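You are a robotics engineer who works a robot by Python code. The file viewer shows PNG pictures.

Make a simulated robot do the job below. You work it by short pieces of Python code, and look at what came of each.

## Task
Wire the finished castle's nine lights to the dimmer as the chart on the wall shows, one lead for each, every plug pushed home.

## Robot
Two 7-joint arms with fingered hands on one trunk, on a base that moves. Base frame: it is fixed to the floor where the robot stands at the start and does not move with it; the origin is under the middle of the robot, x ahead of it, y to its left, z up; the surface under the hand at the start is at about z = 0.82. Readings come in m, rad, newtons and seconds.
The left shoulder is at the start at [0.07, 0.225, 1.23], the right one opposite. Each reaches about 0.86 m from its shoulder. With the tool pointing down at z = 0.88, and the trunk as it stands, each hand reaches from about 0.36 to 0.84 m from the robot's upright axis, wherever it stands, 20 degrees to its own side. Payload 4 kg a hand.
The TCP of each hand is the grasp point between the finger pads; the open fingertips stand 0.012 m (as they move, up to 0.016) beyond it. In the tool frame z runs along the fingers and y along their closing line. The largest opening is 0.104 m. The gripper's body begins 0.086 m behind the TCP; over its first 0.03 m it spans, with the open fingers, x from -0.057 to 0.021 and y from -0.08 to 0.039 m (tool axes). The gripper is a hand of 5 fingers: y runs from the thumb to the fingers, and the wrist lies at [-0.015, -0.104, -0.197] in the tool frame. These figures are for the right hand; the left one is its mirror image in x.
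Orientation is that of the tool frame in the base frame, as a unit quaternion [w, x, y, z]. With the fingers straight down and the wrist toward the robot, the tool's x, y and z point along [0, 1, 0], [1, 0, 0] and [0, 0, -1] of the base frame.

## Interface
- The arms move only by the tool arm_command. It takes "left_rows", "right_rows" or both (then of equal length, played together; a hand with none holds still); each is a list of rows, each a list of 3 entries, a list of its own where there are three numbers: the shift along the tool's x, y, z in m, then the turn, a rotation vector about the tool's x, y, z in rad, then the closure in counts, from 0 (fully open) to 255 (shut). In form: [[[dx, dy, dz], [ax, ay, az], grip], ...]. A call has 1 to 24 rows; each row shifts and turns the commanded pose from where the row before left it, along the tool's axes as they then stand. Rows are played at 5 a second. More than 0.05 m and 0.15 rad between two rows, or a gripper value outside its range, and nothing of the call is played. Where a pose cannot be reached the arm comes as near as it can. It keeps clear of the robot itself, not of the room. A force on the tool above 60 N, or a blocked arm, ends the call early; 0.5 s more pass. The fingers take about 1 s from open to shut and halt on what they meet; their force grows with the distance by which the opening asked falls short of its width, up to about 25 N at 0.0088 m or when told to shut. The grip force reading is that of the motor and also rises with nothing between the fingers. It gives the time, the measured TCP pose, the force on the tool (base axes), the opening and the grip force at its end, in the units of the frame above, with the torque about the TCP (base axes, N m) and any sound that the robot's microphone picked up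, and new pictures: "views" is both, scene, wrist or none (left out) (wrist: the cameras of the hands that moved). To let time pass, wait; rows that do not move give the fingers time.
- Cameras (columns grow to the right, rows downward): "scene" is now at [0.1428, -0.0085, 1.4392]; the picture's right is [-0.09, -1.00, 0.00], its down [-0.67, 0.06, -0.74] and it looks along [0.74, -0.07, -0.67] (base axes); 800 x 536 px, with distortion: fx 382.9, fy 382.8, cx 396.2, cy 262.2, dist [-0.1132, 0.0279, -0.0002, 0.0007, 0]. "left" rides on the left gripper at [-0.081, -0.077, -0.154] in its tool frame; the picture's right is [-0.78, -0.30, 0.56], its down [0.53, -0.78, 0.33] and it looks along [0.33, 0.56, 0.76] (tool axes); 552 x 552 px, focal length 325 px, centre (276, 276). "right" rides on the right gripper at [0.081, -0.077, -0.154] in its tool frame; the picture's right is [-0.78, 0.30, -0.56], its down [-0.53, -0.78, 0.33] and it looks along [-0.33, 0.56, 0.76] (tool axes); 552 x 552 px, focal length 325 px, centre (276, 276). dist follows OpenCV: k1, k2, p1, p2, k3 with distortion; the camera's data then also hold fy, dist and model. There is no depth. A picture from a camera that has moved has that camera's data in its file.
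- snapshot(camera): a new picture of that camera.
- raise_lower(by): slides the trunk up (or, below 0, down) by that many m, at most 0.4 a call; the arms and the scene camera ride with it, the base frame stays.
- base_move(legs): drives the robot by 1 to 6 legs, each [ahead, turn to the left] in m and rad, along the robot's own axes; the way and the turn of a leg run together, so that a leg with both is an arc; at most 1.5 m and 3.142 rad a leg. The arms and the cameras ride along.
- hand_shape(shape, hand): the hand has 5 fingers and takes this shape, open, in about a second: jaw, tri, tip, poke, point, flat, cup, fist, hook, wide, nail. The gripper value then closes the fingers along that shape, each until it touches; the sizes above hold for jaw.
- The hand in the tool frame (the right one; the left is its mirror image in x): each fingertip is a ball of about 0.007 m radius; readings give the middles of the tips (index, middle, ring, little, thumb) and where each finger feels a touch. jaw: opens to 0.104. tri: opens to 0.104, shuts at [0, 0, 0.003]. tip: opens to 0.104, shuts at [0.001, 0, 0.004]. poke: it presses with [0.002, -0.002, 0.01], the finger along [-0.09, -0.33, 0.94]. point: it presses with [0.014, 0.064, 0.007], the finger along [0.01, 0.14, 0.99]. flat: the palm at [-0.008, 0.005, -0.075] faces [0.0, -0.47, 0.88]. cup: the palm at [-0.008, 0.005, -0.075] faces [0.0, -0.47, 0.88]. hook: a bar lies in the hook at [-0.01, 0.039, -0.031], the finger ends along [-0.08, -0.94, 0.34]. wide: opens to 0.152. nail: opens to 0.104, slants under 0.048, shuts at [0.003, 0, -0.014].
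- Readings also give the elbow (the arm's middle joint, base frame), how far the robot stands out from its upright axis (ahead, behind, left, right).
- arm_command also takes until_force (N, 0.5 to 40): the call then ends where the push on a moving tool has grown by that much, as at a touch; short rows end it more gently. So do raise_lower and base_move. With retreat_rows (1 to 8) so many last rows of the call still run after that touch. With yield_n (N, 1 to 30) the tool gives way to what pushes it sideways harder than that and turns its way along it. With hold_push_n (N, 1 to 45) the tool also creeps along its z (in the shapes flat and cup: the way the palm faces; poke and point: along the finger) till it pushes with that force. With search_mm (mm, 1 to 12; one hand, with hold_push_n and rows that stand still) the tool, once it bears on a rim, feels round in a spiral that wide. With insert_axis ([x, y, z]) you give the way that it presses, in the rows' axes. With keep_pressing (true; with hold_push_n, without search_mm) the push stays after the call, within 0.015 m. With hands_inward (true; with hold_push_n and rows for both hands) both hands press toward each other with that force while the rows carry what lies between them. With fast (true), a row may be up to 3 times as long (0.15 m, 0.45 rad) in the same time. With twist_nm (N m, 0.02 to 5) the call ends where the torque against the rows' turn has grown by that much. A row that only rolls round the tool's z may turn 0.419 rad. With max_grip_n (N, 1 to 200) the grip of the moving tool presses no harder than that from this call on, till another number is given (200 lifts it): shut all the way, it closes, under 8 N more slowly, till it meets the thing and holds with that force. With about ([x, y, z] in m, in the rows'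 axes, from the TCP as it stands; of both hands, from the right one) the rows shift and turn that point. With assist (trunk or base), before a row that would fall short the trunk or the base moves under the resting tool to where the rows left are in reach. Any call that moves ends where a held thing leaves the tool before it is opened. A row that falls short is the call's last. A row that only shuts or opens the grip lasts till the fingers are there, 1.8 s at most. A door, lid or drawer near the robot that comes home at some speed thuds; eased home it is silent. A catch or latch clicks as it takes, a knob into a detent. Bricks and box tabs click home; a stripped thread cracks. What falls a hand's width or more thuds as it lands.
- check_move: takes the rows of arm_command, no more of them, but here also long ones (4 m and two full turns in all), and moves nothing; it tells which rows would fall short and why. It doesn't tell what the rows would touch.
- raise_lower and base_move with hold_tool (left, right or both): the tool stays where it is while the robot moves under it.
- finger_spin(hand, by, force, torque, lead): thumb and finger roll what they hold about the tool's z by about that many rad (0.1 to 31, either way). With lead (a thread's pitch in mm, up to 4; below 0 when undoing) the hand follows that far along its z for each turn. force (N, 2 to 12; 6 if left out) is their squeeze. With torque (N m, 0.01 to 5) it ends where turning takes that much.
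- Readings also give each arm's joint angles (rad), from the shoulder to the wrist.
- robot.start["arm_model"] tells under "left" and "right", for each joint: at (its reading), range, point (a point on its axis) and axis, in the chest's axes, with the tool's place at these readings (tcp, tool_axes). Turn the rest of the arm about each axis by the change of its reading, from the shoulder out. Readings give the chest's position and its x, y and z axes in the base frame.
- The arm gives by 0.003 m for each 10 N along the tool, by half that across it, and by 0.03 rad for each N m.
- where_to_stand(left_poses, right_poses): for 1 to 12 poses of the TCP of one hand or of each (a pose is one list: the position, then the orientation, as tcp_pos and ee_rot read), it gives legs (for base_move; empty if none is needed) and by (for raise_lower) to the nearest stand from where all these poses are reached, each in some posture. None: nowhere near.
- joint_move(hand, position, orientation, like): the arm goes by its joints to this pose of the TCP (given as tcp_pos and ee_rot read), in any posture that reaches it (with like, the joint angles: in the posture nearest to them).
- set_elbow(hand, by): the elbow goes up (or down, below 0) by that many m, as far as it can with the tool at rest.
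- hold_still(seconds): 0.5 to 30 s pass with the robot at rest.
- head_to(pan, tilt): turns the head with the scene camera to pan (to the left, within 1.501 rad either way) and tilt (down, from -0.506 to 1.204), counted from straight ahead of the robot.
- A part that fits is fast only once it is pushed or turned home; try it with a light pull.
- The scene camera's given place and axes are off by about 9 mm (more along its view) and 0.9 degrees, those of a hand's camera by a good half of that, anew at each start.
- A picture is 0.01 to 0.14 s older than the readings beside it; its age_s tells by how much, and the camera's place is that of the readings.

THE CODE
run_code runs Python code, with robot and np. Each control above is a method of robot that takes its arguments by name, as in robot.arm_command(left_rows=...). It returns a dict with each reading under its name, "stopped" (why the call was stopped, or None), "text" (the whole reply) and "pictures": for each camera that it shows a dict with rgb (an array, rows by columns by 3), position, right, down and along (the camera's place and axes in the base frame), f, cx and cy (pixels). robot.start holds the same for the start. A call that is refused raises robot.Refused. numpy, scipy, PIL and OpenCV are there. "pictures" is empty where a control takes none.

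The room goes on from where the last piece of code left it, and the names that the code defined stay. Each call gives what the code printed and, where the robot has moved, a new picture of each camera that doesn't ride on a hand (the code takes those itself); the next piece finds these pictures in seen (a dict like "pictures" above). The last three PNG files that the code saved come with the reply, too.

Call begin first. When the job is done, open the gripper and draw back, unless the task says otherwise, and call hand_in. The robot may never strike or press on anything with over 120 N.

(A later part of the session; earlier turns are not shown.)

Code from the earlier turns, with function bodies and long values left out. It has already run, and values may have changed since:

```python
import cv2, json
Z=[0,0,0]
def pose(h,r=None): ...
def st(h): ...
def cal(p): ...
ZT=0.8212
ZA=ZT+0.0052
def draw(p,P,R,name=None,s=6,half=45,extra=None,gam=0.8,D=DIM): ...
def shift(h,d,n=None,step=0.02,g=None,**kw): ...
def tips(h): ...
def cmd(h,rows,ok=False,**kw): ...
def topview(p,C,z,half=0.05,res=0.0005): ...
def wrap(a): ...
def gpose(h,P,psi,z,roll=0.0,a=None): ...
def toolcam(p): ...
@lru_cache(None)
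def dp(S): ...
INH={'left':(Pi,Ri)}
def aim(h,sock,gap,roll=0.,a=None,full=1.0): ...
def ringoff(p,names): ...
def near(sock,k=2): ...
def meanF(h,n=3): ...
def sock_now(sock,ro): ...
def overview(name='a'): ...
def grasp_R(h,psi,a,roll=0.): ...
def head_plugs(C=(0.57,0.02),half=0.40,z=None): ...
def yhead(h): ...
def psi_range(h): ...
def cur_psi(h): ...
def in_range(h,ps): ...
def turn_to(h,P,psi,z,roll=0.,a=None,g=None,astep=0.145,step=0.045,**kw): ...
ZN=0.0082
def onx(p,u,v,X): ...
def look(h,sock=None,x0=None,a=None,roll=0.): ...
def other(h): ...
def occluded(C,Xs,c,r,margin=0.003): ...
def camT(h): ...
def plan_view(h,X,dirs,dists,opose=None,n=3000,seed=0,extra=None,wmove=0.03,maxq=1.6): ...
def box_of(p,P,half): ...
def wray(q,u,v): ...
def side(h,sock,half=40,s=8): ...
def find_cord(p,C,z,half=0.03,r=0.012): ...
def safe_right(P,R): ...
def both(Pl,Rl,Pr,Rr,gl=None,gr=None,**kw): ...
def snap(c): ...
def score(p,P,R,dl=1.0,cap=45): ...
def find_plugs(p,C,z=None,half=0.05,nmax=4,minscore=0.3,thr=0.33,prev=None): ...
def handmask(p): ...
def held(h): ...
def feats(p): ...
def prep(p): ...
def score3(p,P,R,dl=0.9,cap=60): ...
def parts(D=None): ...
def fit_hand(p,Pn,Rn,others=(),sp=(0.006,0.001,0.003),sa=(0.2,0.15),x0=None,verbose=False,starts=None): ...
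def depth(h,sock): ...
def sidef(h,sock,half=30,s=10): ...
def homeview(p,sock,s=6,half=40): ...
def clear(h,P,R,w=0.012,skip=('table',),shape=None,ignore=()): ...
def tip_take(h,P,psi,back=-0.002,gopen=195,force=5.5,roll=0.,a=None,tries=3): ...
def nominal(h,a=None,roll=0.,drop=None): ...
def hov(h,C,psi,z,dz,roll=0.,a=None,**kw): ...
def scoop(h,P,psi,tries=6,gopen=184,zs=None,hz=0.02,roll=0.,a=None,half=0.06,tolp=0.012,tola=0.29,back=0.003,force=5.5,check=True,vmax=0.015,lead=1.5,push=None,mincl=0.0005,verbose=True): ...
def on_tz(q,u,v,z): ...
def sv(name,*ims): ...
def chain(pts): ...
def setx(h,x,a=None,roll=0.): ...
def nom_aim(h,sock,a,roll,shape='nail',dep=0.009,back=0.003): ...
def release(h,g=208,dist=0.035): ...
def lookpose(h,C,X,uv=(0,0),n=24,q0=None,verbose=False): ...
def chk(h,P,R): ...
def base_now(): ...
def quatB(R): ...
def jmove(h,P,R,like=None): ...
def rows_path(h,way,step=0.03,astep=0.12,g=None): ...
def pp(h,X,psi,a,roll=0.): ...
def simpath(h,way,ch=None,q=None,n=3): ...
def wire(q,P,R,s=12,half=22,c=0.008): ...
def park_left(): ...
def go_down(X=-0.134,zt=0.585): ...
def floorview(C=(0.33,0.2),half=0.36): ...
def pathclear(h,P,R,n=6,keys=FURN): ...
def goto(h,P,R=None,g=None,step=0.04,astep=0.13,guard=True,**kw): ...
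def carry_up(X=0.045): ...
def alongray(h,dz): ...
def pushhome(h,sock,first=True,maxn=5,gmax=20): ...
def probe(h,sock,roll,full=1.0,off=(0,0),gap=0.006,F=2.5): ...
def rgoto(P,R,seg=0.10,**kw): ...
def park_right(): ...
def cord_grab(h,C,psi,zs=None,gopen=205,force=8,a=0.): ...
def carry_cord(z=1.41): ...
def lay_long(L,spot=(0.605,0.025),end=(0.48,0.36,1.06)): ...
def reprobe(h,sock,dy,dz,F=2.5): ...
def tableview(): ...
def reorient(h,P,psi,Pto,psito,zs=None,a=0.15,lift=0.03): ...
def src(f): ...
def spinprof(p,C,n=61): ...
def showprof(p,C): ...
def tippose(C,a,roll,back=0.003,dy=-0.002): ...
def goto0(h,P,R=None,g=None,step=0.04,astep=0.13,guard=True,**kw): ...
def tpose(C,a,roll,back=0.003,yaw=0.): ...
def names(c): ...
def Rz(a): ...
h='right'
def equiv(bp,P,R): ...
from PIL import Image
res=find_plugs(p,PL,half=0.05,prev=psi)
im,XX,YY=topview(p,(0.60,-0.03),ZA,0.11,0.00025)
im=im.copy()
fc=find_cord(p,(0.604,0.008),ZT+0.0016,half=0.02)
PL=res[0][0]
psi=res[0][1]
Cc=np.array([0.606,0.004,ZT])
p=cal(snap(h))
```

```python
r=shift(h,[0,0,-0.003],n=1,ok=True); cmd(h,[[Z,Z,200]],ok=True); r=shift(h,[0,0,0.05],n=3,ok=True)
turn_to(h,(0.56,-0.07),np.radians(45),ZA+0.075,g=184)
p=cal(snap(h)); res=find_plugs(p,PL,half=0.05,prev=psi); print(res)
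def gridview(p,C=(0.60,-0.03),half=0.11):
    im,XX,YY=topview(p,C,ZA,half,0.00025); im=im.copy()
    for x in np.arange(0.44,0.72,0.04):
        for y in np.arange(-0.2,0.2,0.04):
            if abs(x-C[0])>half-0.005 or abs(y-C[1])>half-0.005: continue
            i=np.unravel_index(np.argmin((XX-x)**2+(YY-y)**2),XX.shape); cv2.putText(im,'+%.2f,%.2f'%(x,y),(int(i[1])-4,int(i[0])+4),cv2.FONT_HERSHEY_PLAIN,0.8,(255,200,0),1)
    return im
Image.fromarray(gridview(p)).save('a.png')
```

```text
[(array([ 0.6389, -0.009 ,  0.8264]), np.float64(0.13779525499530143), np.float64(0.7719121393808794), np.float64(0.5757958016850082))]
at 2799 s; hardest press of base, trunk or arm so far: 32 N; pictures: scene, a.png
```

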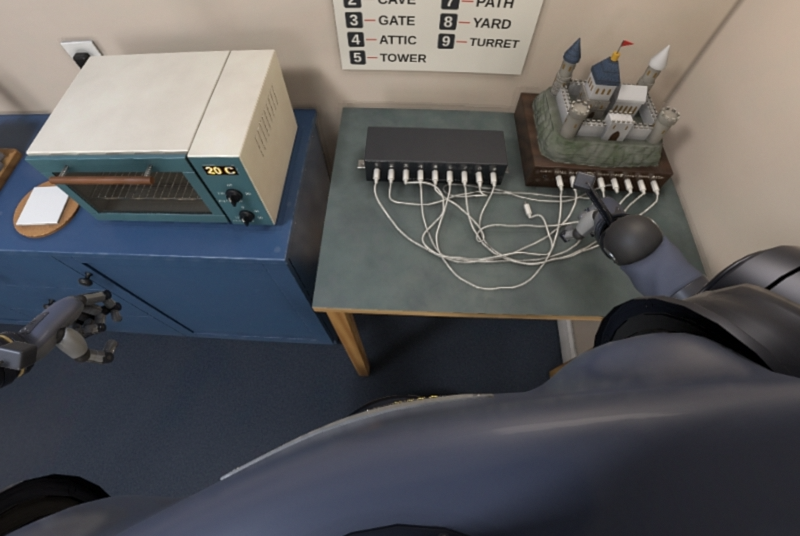

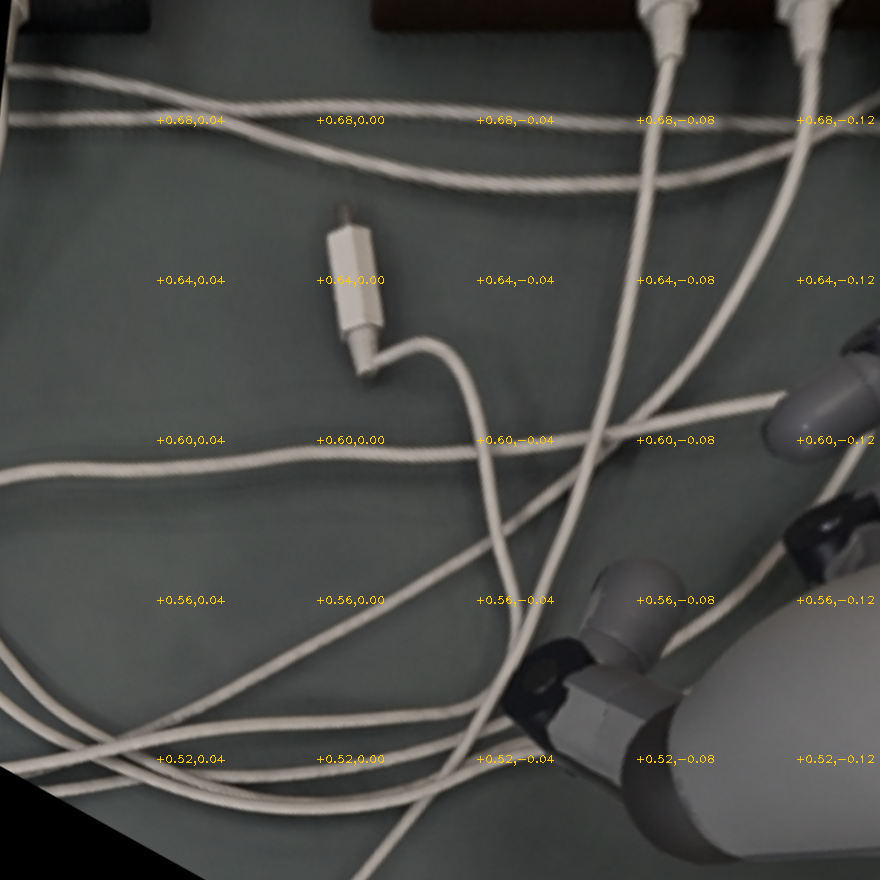

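```python
PL=res[0][0]; psi=res[0][1]
Pg,Rg=gpose(h,PL,psi,ZT+ZN,0.,None); print(clear(h,Pg,Rg,0.028))
hov(h,PL,psi,ZA,0.04,g=184)
p=cal(snap(h)); res=find_plugs(p,PL,half=0.04,prev=psi); print(res)
Image.fromarray(gridview(p,PL[:2],0.06)).save('b.png')
if res and abs(wrap(res[0][1]-psi))<0.6:
    ok,hist=scoop(h,res[0][0],res[0][1],back=0.003); print(ok); tips(h)
    p=cal(snap(h)); Image.fromarray(p['rgb']).resize((1104,1104),Image.BICUBIC).crop((250,400,850,1000)).save('c.png')
```

```text
(0.0219, 'apron', 0)
[(array([ 0.6361, -0.0087,  0.8264]), np.float64(0.022162013030022187), np.float64(0.6194142722263214), np.float64(0.5486183909154709))]
0 2803.8 [ 0.6359 -0.0091  0.8264] 1.0 0.63 d 0.0092 ang 0.12 speed 0.0 (0.0219, 'apron', 0)
1 2805.4 [ 0.6361 -0.0065  0.8264] 4.0 0.62 d 0.0026 ang 0.05 speed 0.0016 (0.0219, 'apron', 0)
right w 0.0041 gf 5.8 idx [ 0.0045  0.0084 -0.0137] th [ 0.0025 -0.0128 -0.0152] touch [[0.0031, 0.0031, -0.0097], None, None, None, [0.0033, -0.008, -0.012]] F [-2.0528  0.1894  2.5   ]
pinch [ 0.6319 -0.0072  0.8294] 2806.5 2808.8
True
right w 0.0041 gf 5.8 idx [ 0.0045  0.0084 -0.0137] th [ 0.0025 -0.0128 -0.0152] touch [[0.0031, 0.0031, -0.0097], None, None, None, [0.0033, -0.008, -0.012]] F [-2.0528  0.1894  2.5   ]
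at 2809 s; hardest press of base, trunk or arm so far: 32 N; pictures: scene, b.png, c.png
```

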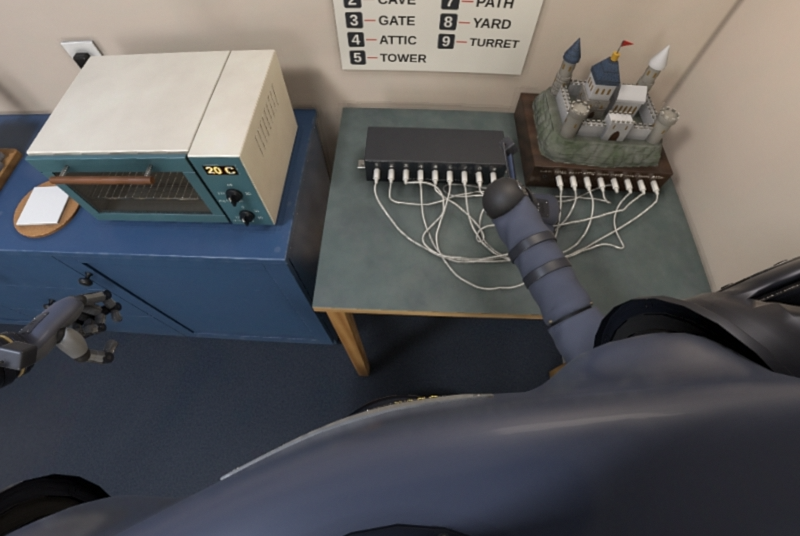

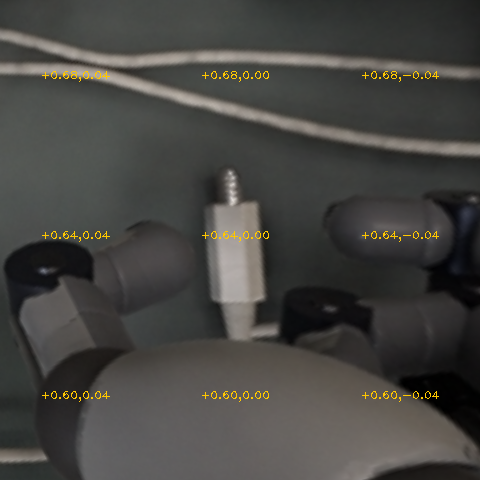

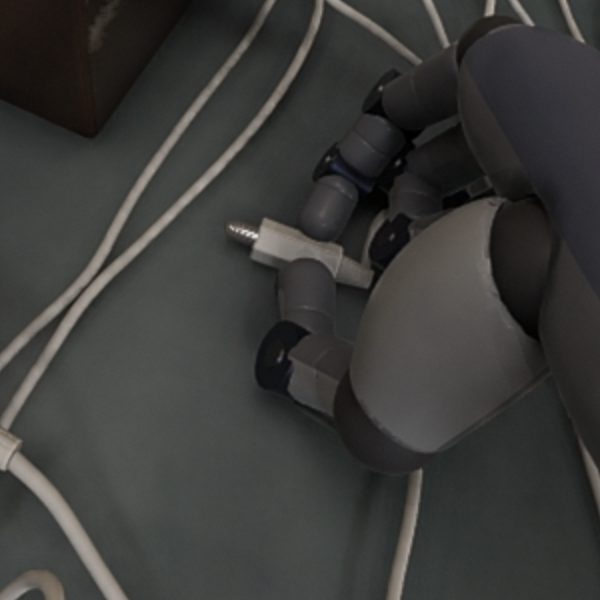

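```python
r=shift(h,[0,0,0.034],n=5,ok=True); tips(h)
p,im,ro=look(h,'c1',x0=np.array([3.,0,0,0,0,0])); sv('a',im)
Image.fromarray(p['rgb']).resize((1104,1104),Image.BICUBIC).crop((150,300,850,1000)).save('c.png')
```

```text
right w 0.0033 gf 2.9 idx [ 0.0045  0.0084 -0.0137] th [ 0.0011 -0.0143 -0.0135] touch [[0.0014, 0.003, -0.0096], None, None, None, [0.0018, -0.0085, -0.0117]] F [ 0.1367  0.4258 -0.2   ]
in hand [ 4.1  0.6 -0.2  1.2  0.6 -2.5] score 0.71 Pi [ 0.0048 -0.0032 -0.0088]
at 2810 s; hardest press of base, trunk or arm so far: 32 N; pictures: scene, a.png, c.png
```

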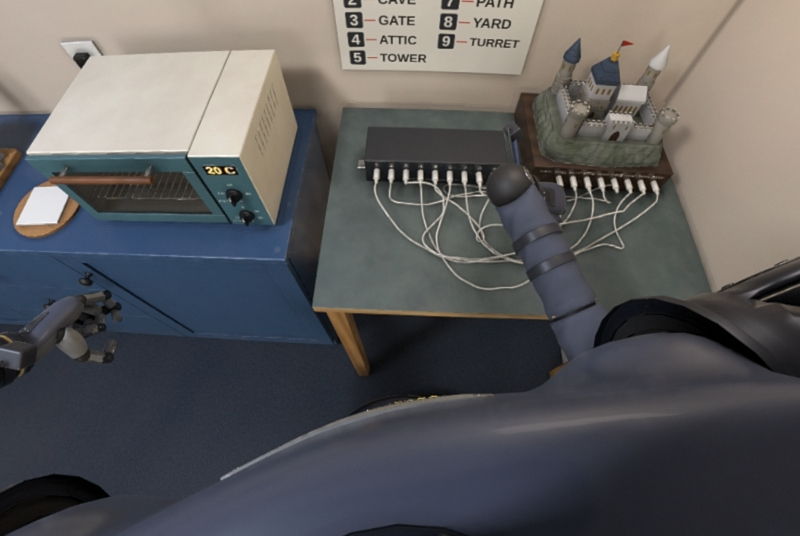

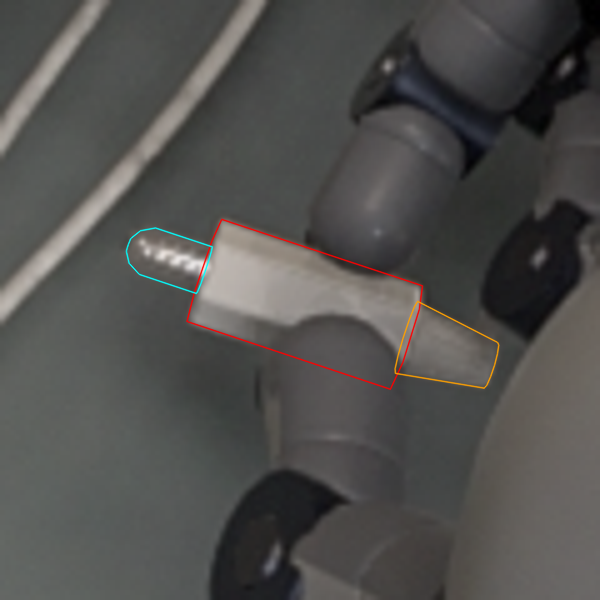

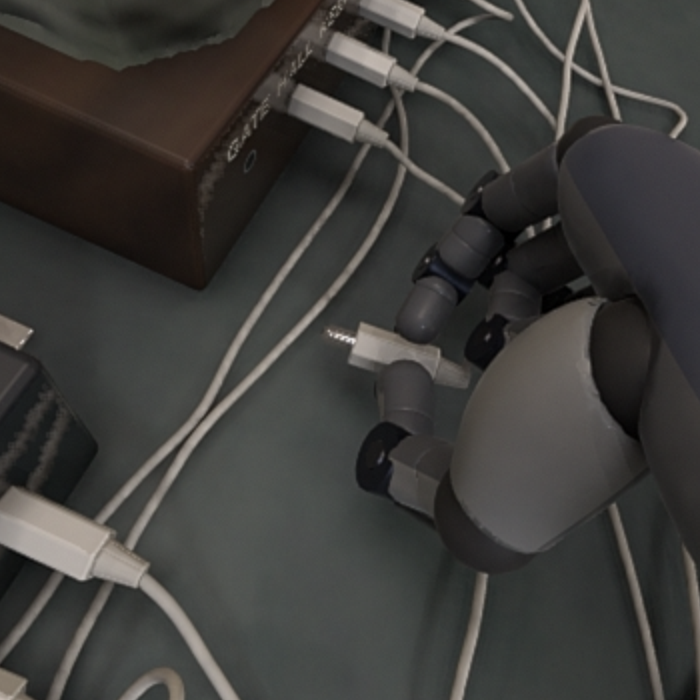

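```python
x=INH[h+'x'].copy(); x[3]=0.7; setx(h,x)
for ro_ in (-0.3,-0.45,-0.55,-0.65):
    Pa,Ra=aim(h,'c1',-0.009,roll=ro_); print(ro_,clear(h,Pa,Ra,0.012),clear(h,Pa,Ra,0.022), chk(h,Pa,Ra)[:40].replace('\n',' '))
r=goto(h,*aim(h,'c1',0.03,roll=-0.55),step=0.012,astep=0.09); tips(h)
p,im,ro=look(h,'c1',x0=x); sv('a',im)
Image.fromarray(p['rgb']).resize((1104,1104),Image.BICUBIC).crop((150,300,850,1000)).save('c.png')
```

```text
-0.3 (0.0004, 'c2', 14) (0.0003, 'c2', 13) every row is in reach right fingertips a
-0.45 (0.0047, 'c2', 14) (0.0043, 'c2', 13) every row is in reach right fingertips a
-0.55 (0.0074, 'c2', 13) (0.007, 'c2', 13) every row is in reach right fingertips a
-0.65 (0.0081, 'base', 2) (0.0081, 'base', 2) every row is in reach right fingertips a
right w 0.0034 gf 4.9 idx [ 0.0045  0.0084 -0.0137] th [ 0.0031 -0.013  -0.0147] touch [[0.0025, 0.0028, -0.0083], None, None, None, [0.0026, -0.0083, -0.0113]] F [-0.4332 -0.4715 -0.8   ]
in hand [ 4.   0.7 -0.9  1.4  0.2 -2.3] score 0.57 Pi [ 0.0045 -0.0027 -0.0082]
at 2812 s; hardest press of base, trunk or arm so far: 32 N; pictures: scene, a.png, c.png
```

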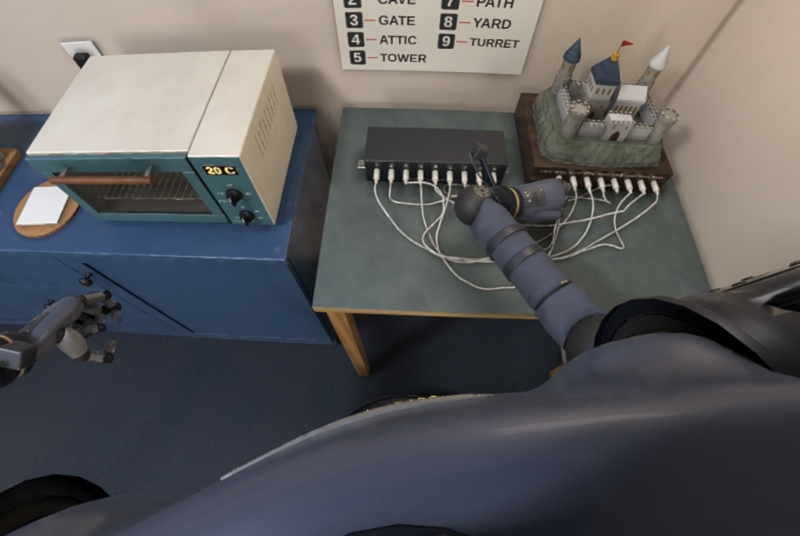

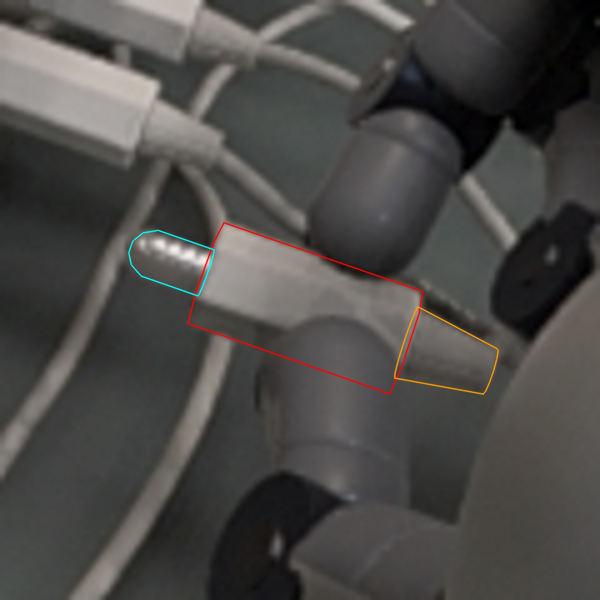

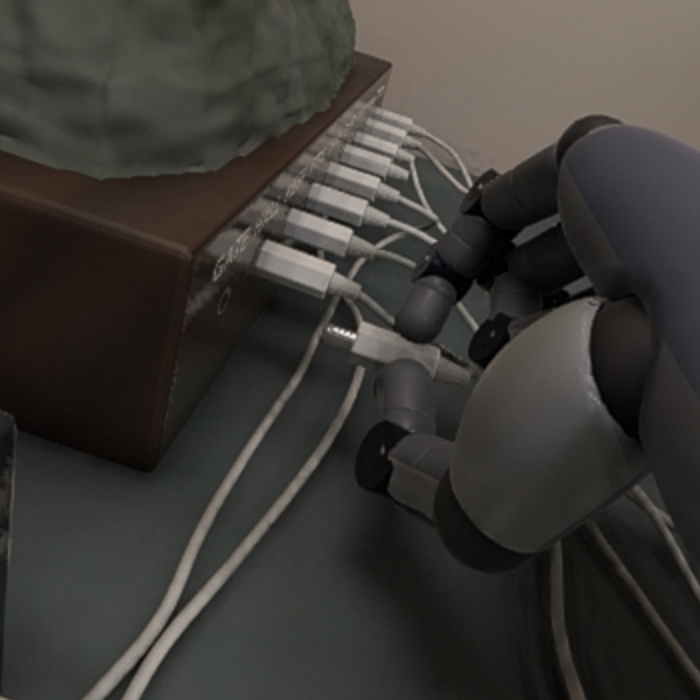

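```python
setx(h,[4.0,0.65,-0.5,0.8,0.4,-2.4])
r=goto(h,*aim(h,'c1',0.012,roll=-0.55),step=0.006,until_force=3,ok=True); print(r['stopped']); tips(h)
d=probe(h,'c1',-0.55); tips(h)
```

```text
None
right w 0.0026 gf 5.3 idx [ 0.0044  0.0076 -0.012 ] th [ 0.0032 -0.0131 -0.0137] touch [[0.0018, 0.0028, -0.009], None, None, None, [0.0019, -0.0083, -0.0103]] F [-1.2317  0.1136 -0.4   ]
aimed [-6.5 -0.7 -0.5]
probe True [ 1.2 -1.4 -1. ] [-0.3  0.7  1. ] 0.0024
right w 0.0024 gf 5.3 idx [ 0.0044  0.0076 -0.012 ] th [ 0.0019 -0.0131 -0.0151] touch [[0.0016, 0.0027, -0.0084], None, None, None, [0.0021, -0.0077, -0.0098]] F [-0.3043  0.6613  1.    ]
at 2817 s; hardest press of base, trunk or arm so far: 32 N; pictures: scene, a.png
```

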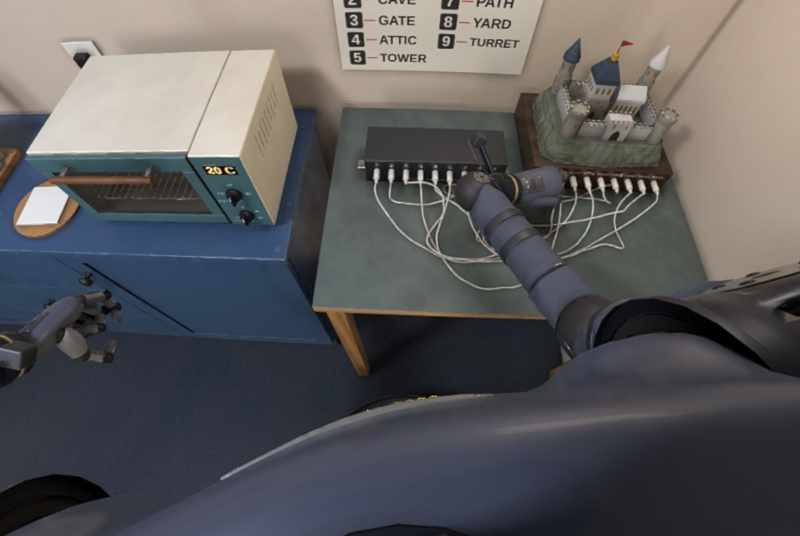

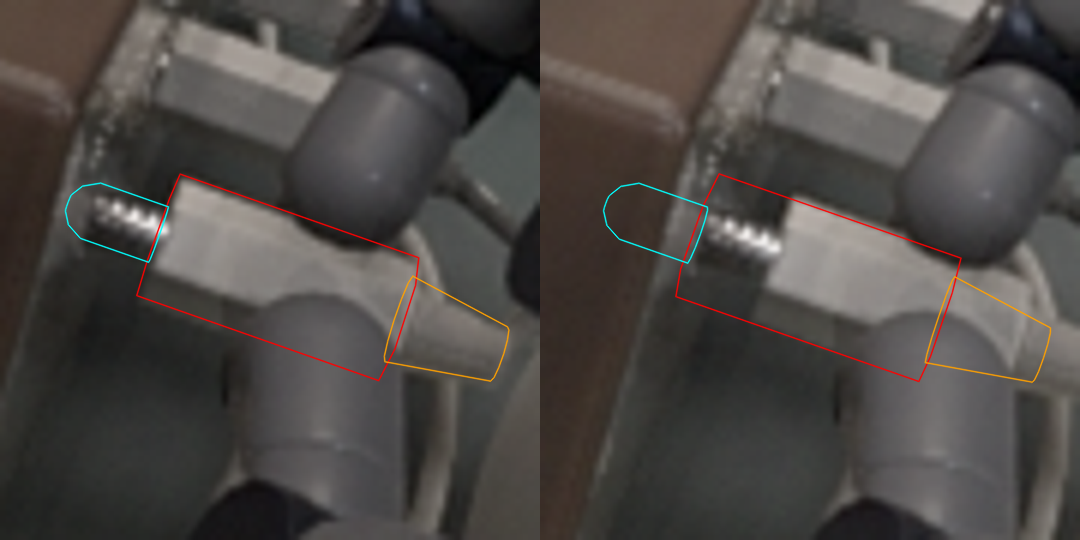

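```python
r=shift(h,[0.005,0.0003,0.0003],n=7,until_force=4,ok=True,max_grip_n=8); print(bool(r['stopped']),r.get('heard'),depth(h,'c1').round(1)); tips(h)
p=cal(snap(h)); q=toolcam(p); sv('a',draw(q,*INH[h],s=6,half=45),homeview(p,'c1',half=45))
```

```text
True None [ 3.5 -0.8 -0.4]
right w 0.0024 gf 8.0 idx [ 0.0048  0.0066 -0.0118] th [ 0.0005 -0.0126 -0.0149] touch [[0.0025, 0.0033, -0.008], None, None, None, [0.0019, -0.0075, -0.0089]] F [-0.2813 -0.1446 -0.7   ]
at 2818 s; hardest press of base, trunk or arm so far: 32 N; pictures: scene, a.png
```

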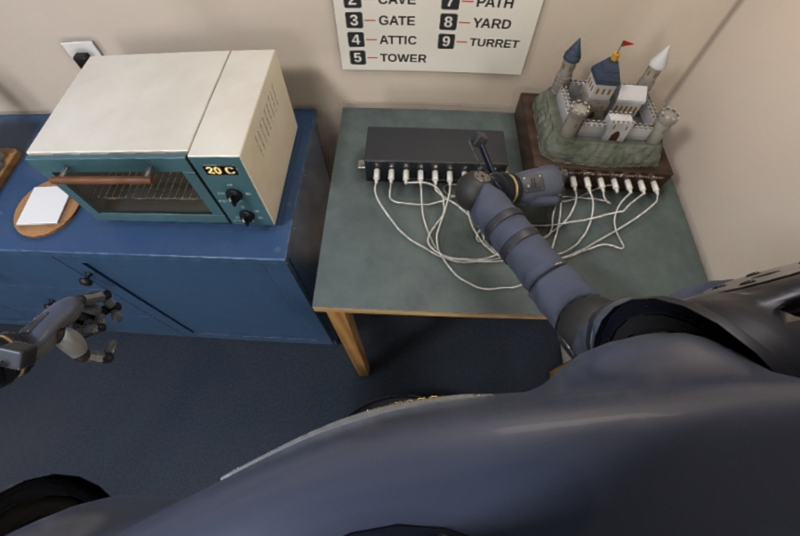

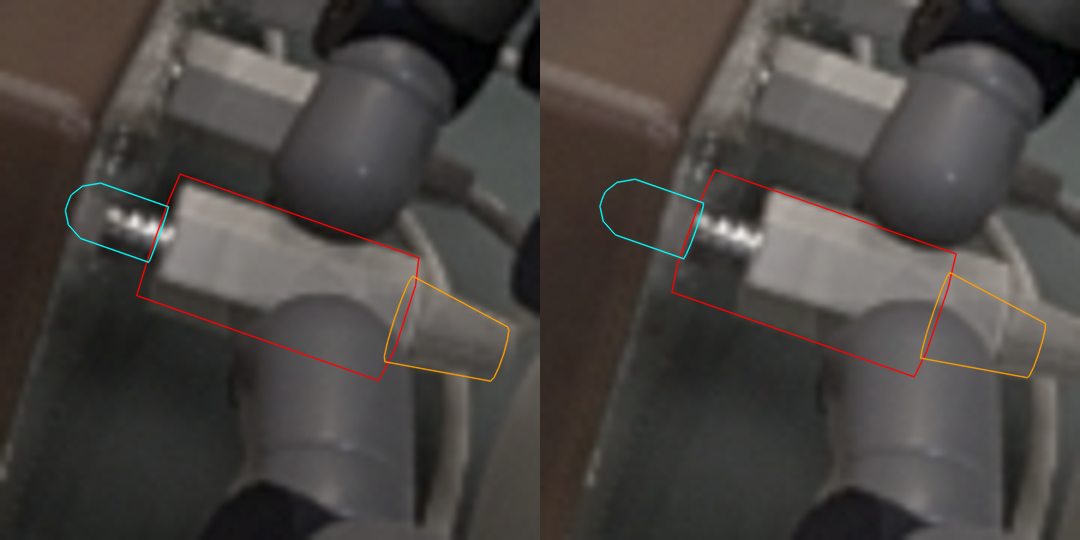

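```python
r=shift(h,[0.005,0.0,0.0],n=7,until_force=6,ok=True,max_grip_n=10); print(bool(r['stopped']),r.get('heard'),depth(h,'c1').round(1)); tips(h)
p=cal(snap(h)); q=toolcam(p); sv('a',draw(q,*INH[h],s=6,half=45),homeview(p,'c1',half=45))
```

```text
True None [4.6 0.  0.1]
right w 0.0024 gf 9.9 idx [ 0.0049  0.007  -0.0133] th [ 0.002  -0.0136 -0.0144] touch [[0.0026, 0.0032, -0.0081], None, None, None, [0.0027, -0.008, -0.0086]] F [-3.3072 -0.2064 -0.1   ]
at 2821 s; hardest press of base, trunk or arm so far: 32 N; pictures: scene, a.png
```

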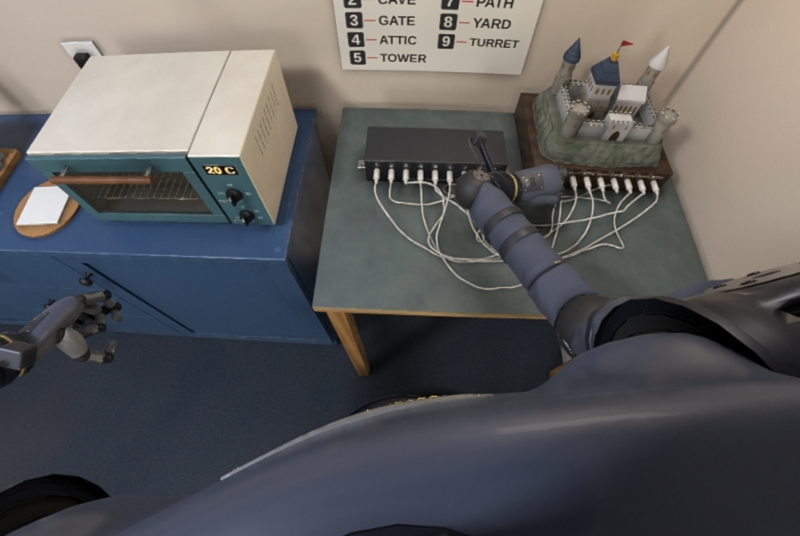

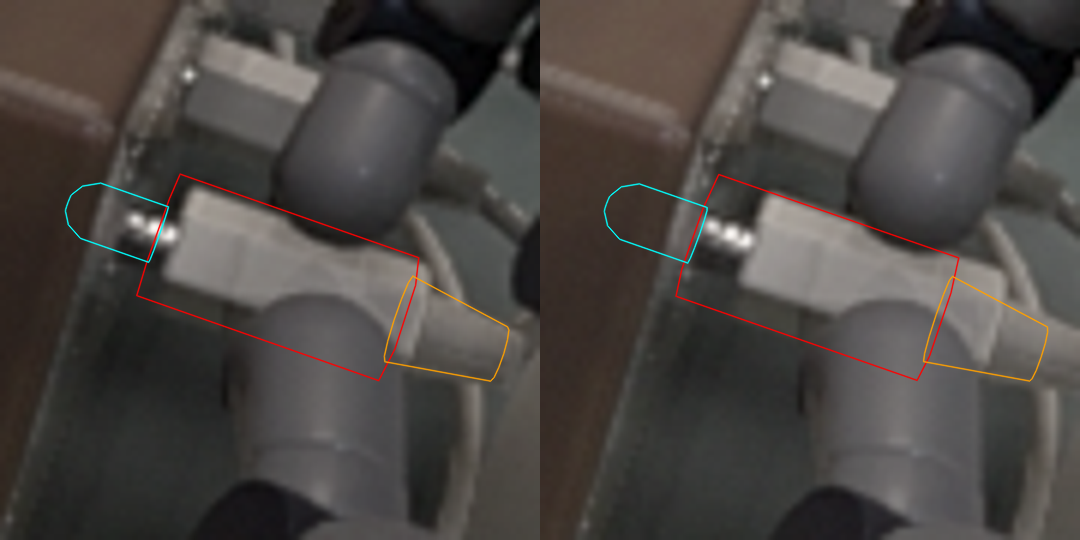

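```python
ok=pushhome(h,'c1',first=False,maxn=1,gmax=13); print(ok); tips(h)
p=cal(snap(h)); q=toolcam(p); sv('a',draw(q,*INH[h],s=6,half=45),homeview(p,'c1',half=45))
```

```text
0 False None [-7.1  0.6  2.1] [ 6.1 -0.6  1.8] 0.0027
False
right w 0.0027 gf 13.8 idx [ 0.0074  0.0077 -0.0128] th [ 0.0022 -0.0127 -0.0155] touch [[0.0033, 0.0025, -0.0062], None, None, None, [0.0, -0.0084, -0.0067]] F [-7.0785  0.6286  2.1   ]
at 2822 s; hardest press of base, trunk or arm so far: 32 N; pictures: scene, a.png
```

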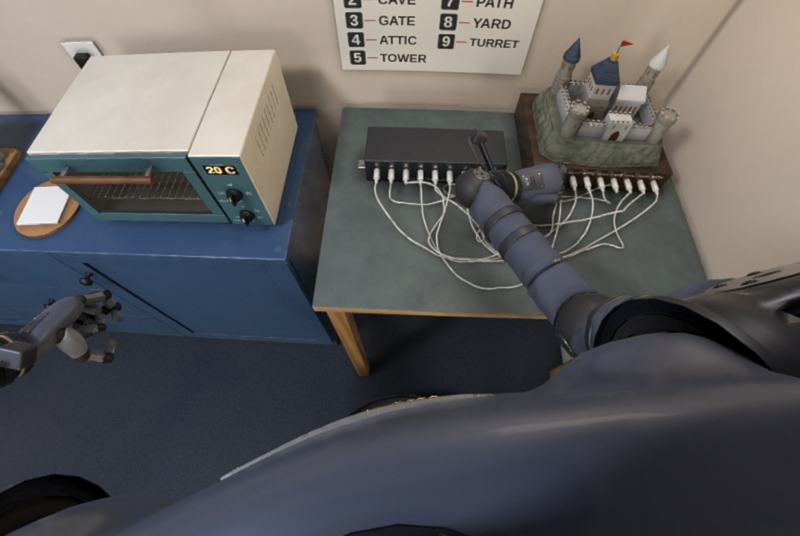

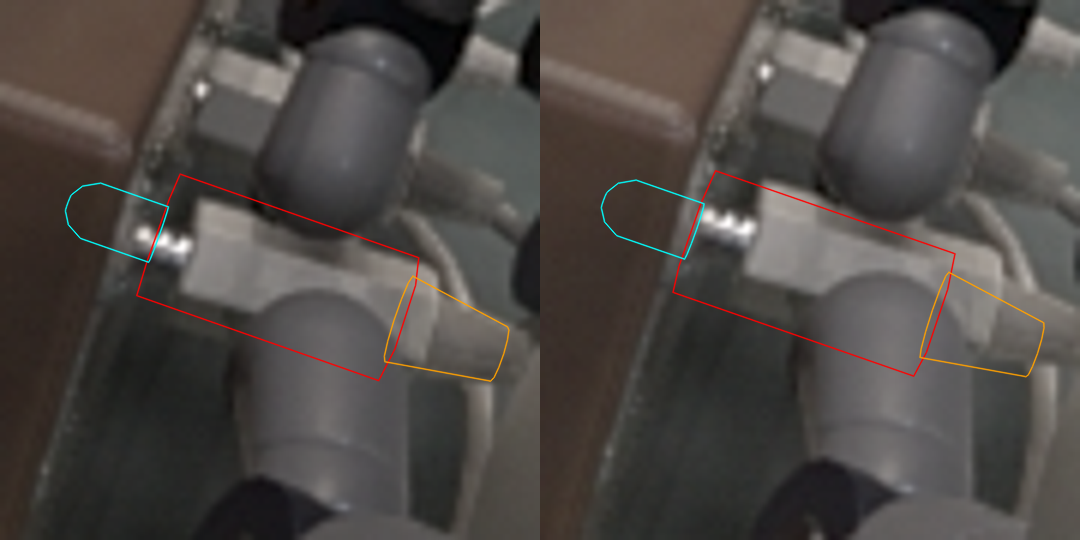

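```python
P0,R0=pose(h); zt=R0[:,2].copy(); zt[0]=0; zt/=np.linalg.norm(zt); print(zt)
r=cmd(h,[[Z,Z,255]]*2,max_grip_n=9,ok=True); tips(h)
r=shift(h,zt*0.0015,n=3,ok=True); print(r.get('heard'),depth(h,'c1').round(1)); tips(h)
p=cal(snap(h)); q=toolcam(p); sv('a',draw(q,*INH[h],s=6,half=45),homeview(p,'c1',half=45))
```

```text
[ 0.     -0.5279 -0.8493]
right w 0.0026 gf 9.7 idx [ 0.0044  0.0069 -0.0127] th [ 0.0031 -0.013  -0.0133] touch [[-0.0002, 0.0019, -0.0063], None, None, None, [-0.0006, -0.0087, -0.0076]] F [-4.7213 -0.2221  0.6   ]
None [9.6 0.8 2.4]
right w 0.0028 gf 9.1 idx [ 0.003   0.0086 -0.012 ] th [ 0.0037 -0.0137 -0.0142] touch [[0.0006, 0.0022, -0.0073], None, None, None, [0.0012, -0.0084, -0.0068]] F [-4.4636  2.0436  1.    ]
at 2824 s; hardest press of base, trunk or arm so far: 32 N; pictures: scene, a.png
```

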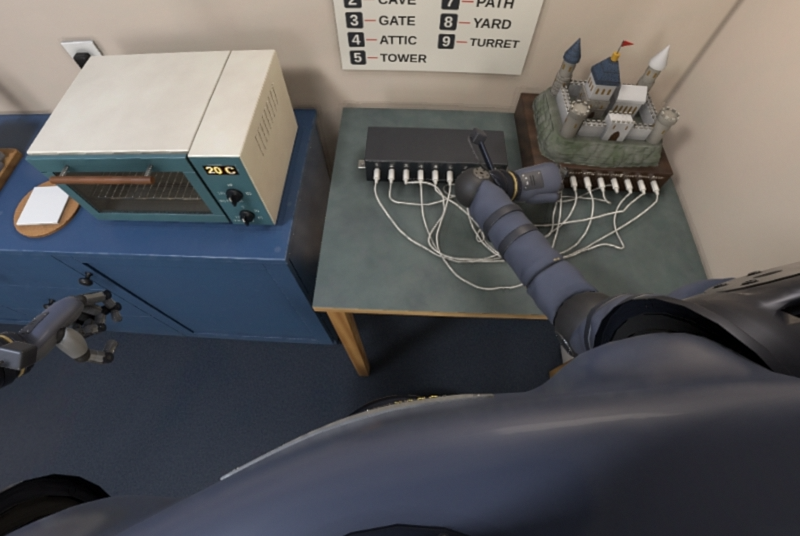

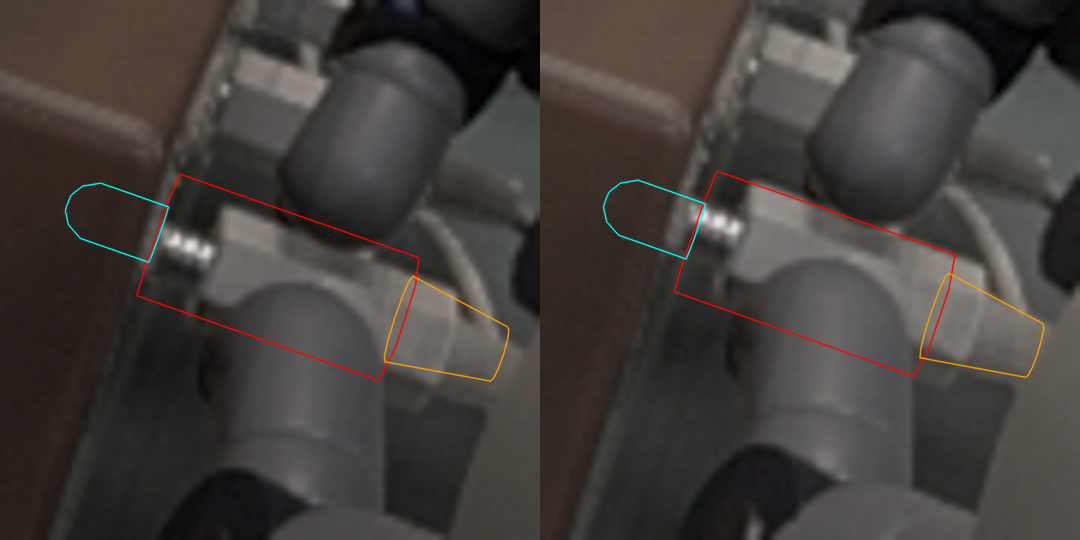

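```python
P0,R0=pose(h)
r=shift(h,[-0.0012,0,0],n=2,ok=True); tips(h)
r=cmd(h,[[Z,Z,208]],ok=True); tips(h); print(depth(h,'c1').round(1))
p=cal(snap(h)); q=toolcam(p); sv('a',draw(q,*INH[h],s=6,half=45),homeview(p,'c1',half=45))
```

```text
right w 0.0028 gf 9.3 idx [ 0.0044  0.0068 -0.0118] th [ 0.0037 -0.0137 -0.0142] touch [[-0.0003, 0.004, -0.0075], None, None, None, [0.0018, -0.0088, -0.0058]] F [-0.2055  0.6766  0.6   ]
right w 0.0202 gf 0.1 idx [ 0.0022  0.0179 -0.0141] th [ 0.0032 -0.0176 -0.0144] touch None F [ 0.8364 -0.1746 -0.1   ]
[ 9.3  0.5 -0.4]
at 2825 s; hardest press of base, trunk or arm so far: 32 N; pictures: scene, a.png
```

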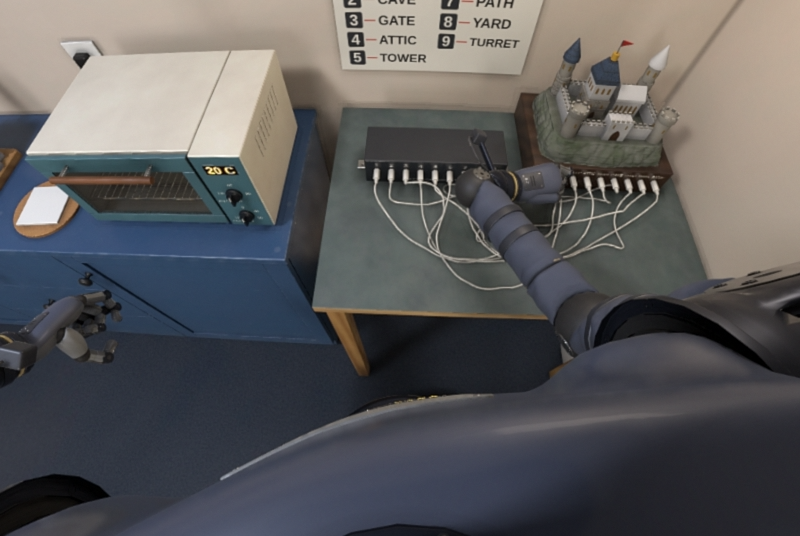

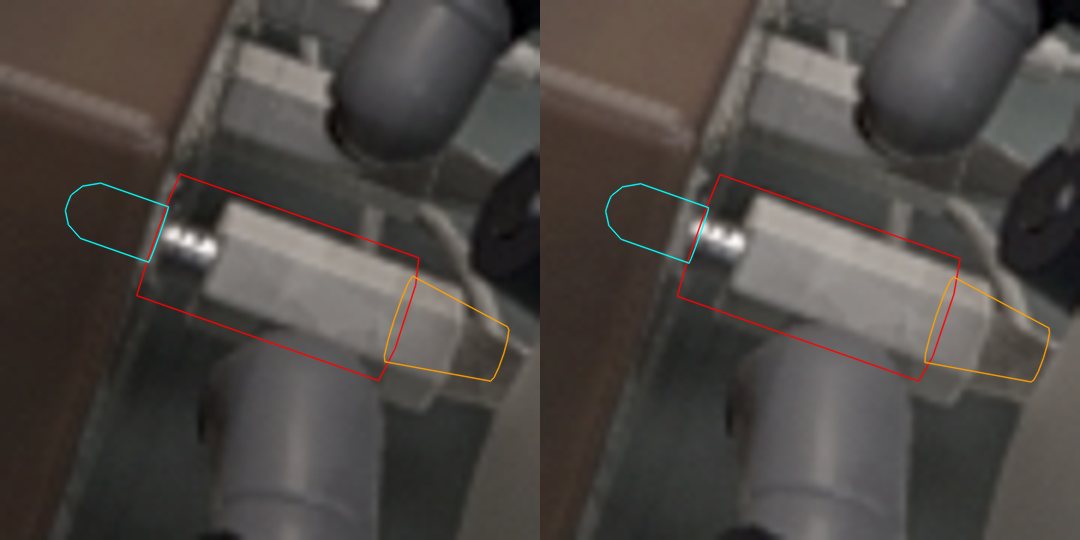

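```python
d=depth(h,'c1'); tgt=np.array([5.0,-1.0,-3.0])
r=shift(h,(tgt-d)*1e-3,n=3,ok=True); print(depth(h,'c1').round(1)); tips(h)
d=depth(h,'c1')
if np.linalg.norm(tgt-d)>1.2: r=shift(h,(tgt-d)*0.7e-3,n=2,ok=True); print(depth(h,'c1').round(1)); tips(h)
p=cal(snap(h)); q=toolcam(p); sv('a',draw(q,*INH[h],s=6,half=45),homeview(p,'c1',half=45))
```

```text
[ 4.3 -2.  -4.4]
right w 0.0192 gf 0.1 idx [ 0.0038  0.0172 -0.0148] th [ 0.0024 -0.0174 -0.0148] touch None F [-0.5399  0.2203 -0.3   ]
[ 5.7 -2.  -3.1]
right w 0.0192 gf 0.1 idx [ 0.0038  0.0172 -0.0148] th [ 0.0024 -0.0174 -0.0148] touch None F [0.0836 0.1141 0.4   ]
at 2827 s; hardest press of base, trunk or arm so far: 32 N; pictures: scene, a.png
```

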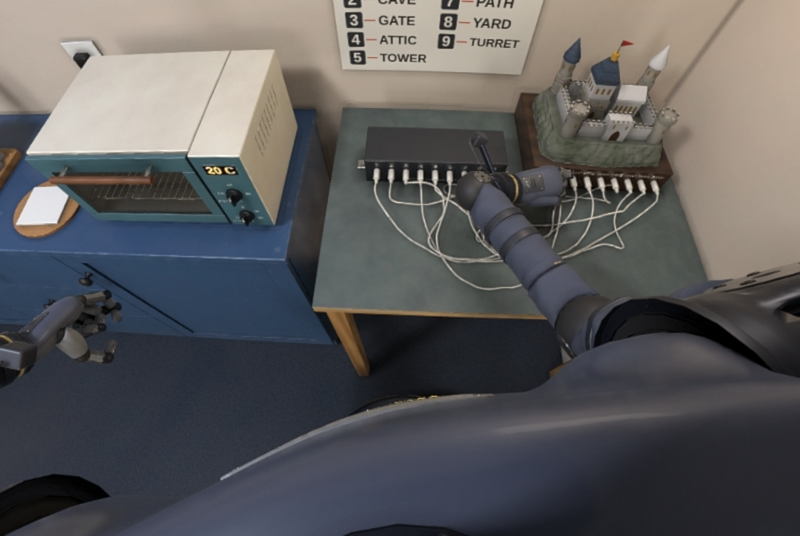

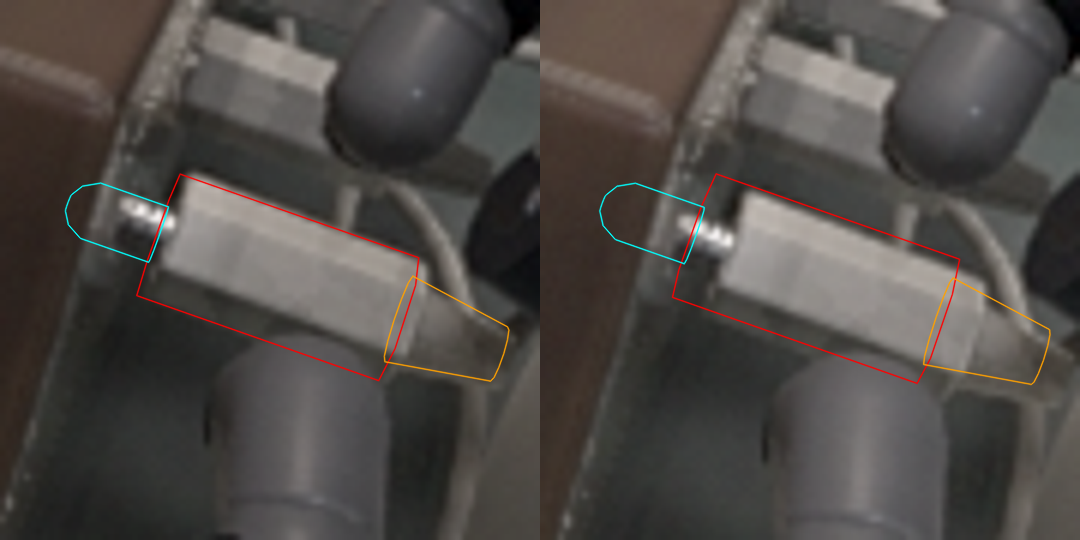

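```python
r=cmd(h,[[Z,Z,255]]*3,max_grip_n=6,ok=True); tips(h); print(depth(h,'c1').round(1))
r=cmd(h,[[Z,Z,255]]*2,max_grip_n=6,ok=True); tips(h); print(depth(h,'c1').round(1))
p=cal(snap(h)); q=toolcam(p); sv('a',draw(q,*INH[h],s=6,half=45),homeview(p,'c1',half=45))
```

```text
right w 0.0044 gf 5.4 idx [ 0.004   0.0086 -0.0132] th [ 0.0034 -0.014  -0.0147] touch [[0.0026, 0.0027, -0.0097], None, None, None, [0.0035, -0.0083, -0.0109]] F [-0.829   0.7828 -0.3   ]
[ 5.5 -1.9 -3.1]
right w 0.0044 gf 5.6 idx [ 0.004   0.0086 -0.0132] th [ 0.0034 -0.014  -0.0147] touch [[0.0016, 0.0033, -0.0098], None, None, None, [0.0031, -0.0083, -0.0107]] F [-0.5325  0.8285 -0.3   ]
[ 5.5 -1.8 -3. ]
at 2830 s; hardest press of base, trunk or arm so far: 32 N; pictures: scene, a.png
```

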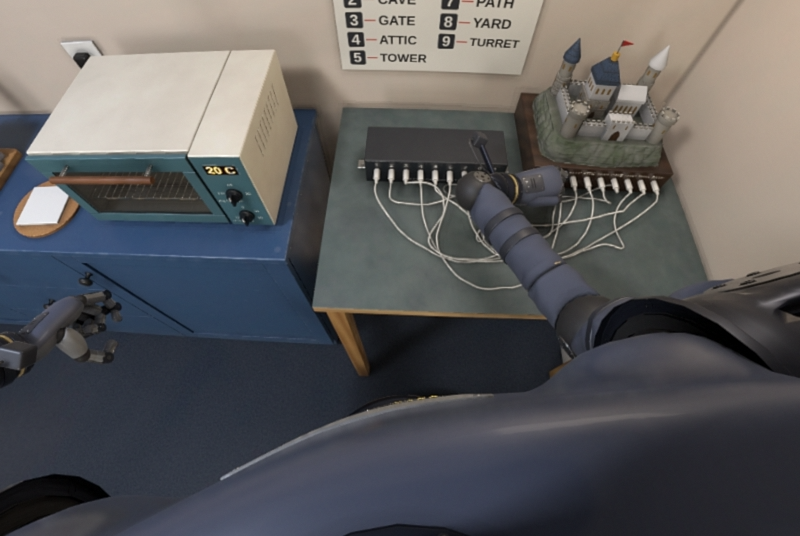

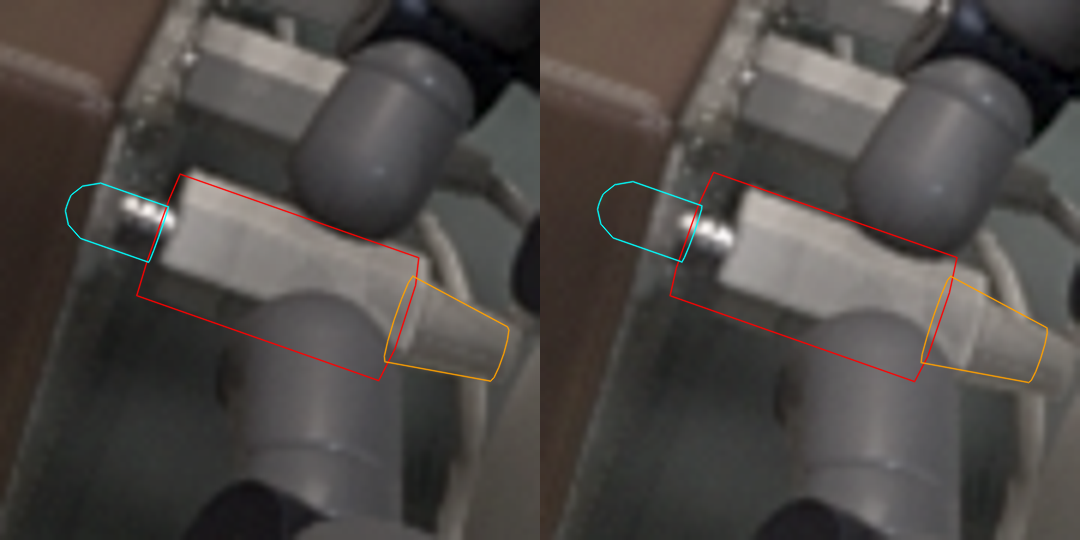

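```python
P0,R0=pose(h)
for k in (0,0.002,0.003,0.004): print(k,clear(h,P0+zt*k,R0,0.02),clear(h,P0+zt*k+[0.004,0,0],R0,0.012))
r=cmd(h,[[Z,Z,212]],ok=True); tips(h)
tgt=np.array([4.8,-1.9,-3.0])+zt*3.0
for k in range(3):
    d=depth(h,'c1')
    if np.linalg.norm(tgt-d)<0.9: break
    r=shift(h,(tgt-d)*(0.85e-3 if k==0 else 0.6e-3),n=2,ok=True); print(depth(h,'c1').round(1),tgt.round(1)); tips(h)
p=cal(snap(h)); q=toolcam(p); sv('a',draw(q,*INH[h],s=6,half=45),homeview(p,'c1',half=45))
```

```text
0 (0.0036, 'c2', 13) (0.0039, 'c2', 14)
0.002 (0.0016, 'c2', 13) (0.002, 'c2', 14)
0.003 (0.0006, 'c2', 13) (0.001, 'c2', 14)
0.004 (-0.0004, 'c2', 13) (-0.0, 'c2', 14)
right w 0.0187 gf 0.1 idx [ 0.0029  0.0168 -0.0144] th [ 0.0033 -0.0166 -0.0147] touch None F [ 0.7375 -0.1898 -0.5   ]
[ 4.4 -2.4 -5. ] [ 4.8 -3.5 -5.5]
right w 0.0189 gf 0.2 idx [ 0.0029  0.0168 -0.0144] th [ 0.0033 -0.0166 -0.0147] touch None F [ 0.4258 -0.1367 -0.9   ]
[ 4.8 -3.7 -4.7] [ 4.8 -3.5 -5.5]
right w 0.0189 gf 0.0 idx [ 0.0029  0.0168 -0.0144] th [ 0.0033 -0.0166 -0.0147] touch None F [-0.2055  0.6766  0.1   ]
at 2832 s; hardest press of base, trunk or arm so far: 32 N; pictures: scene, a.png
```

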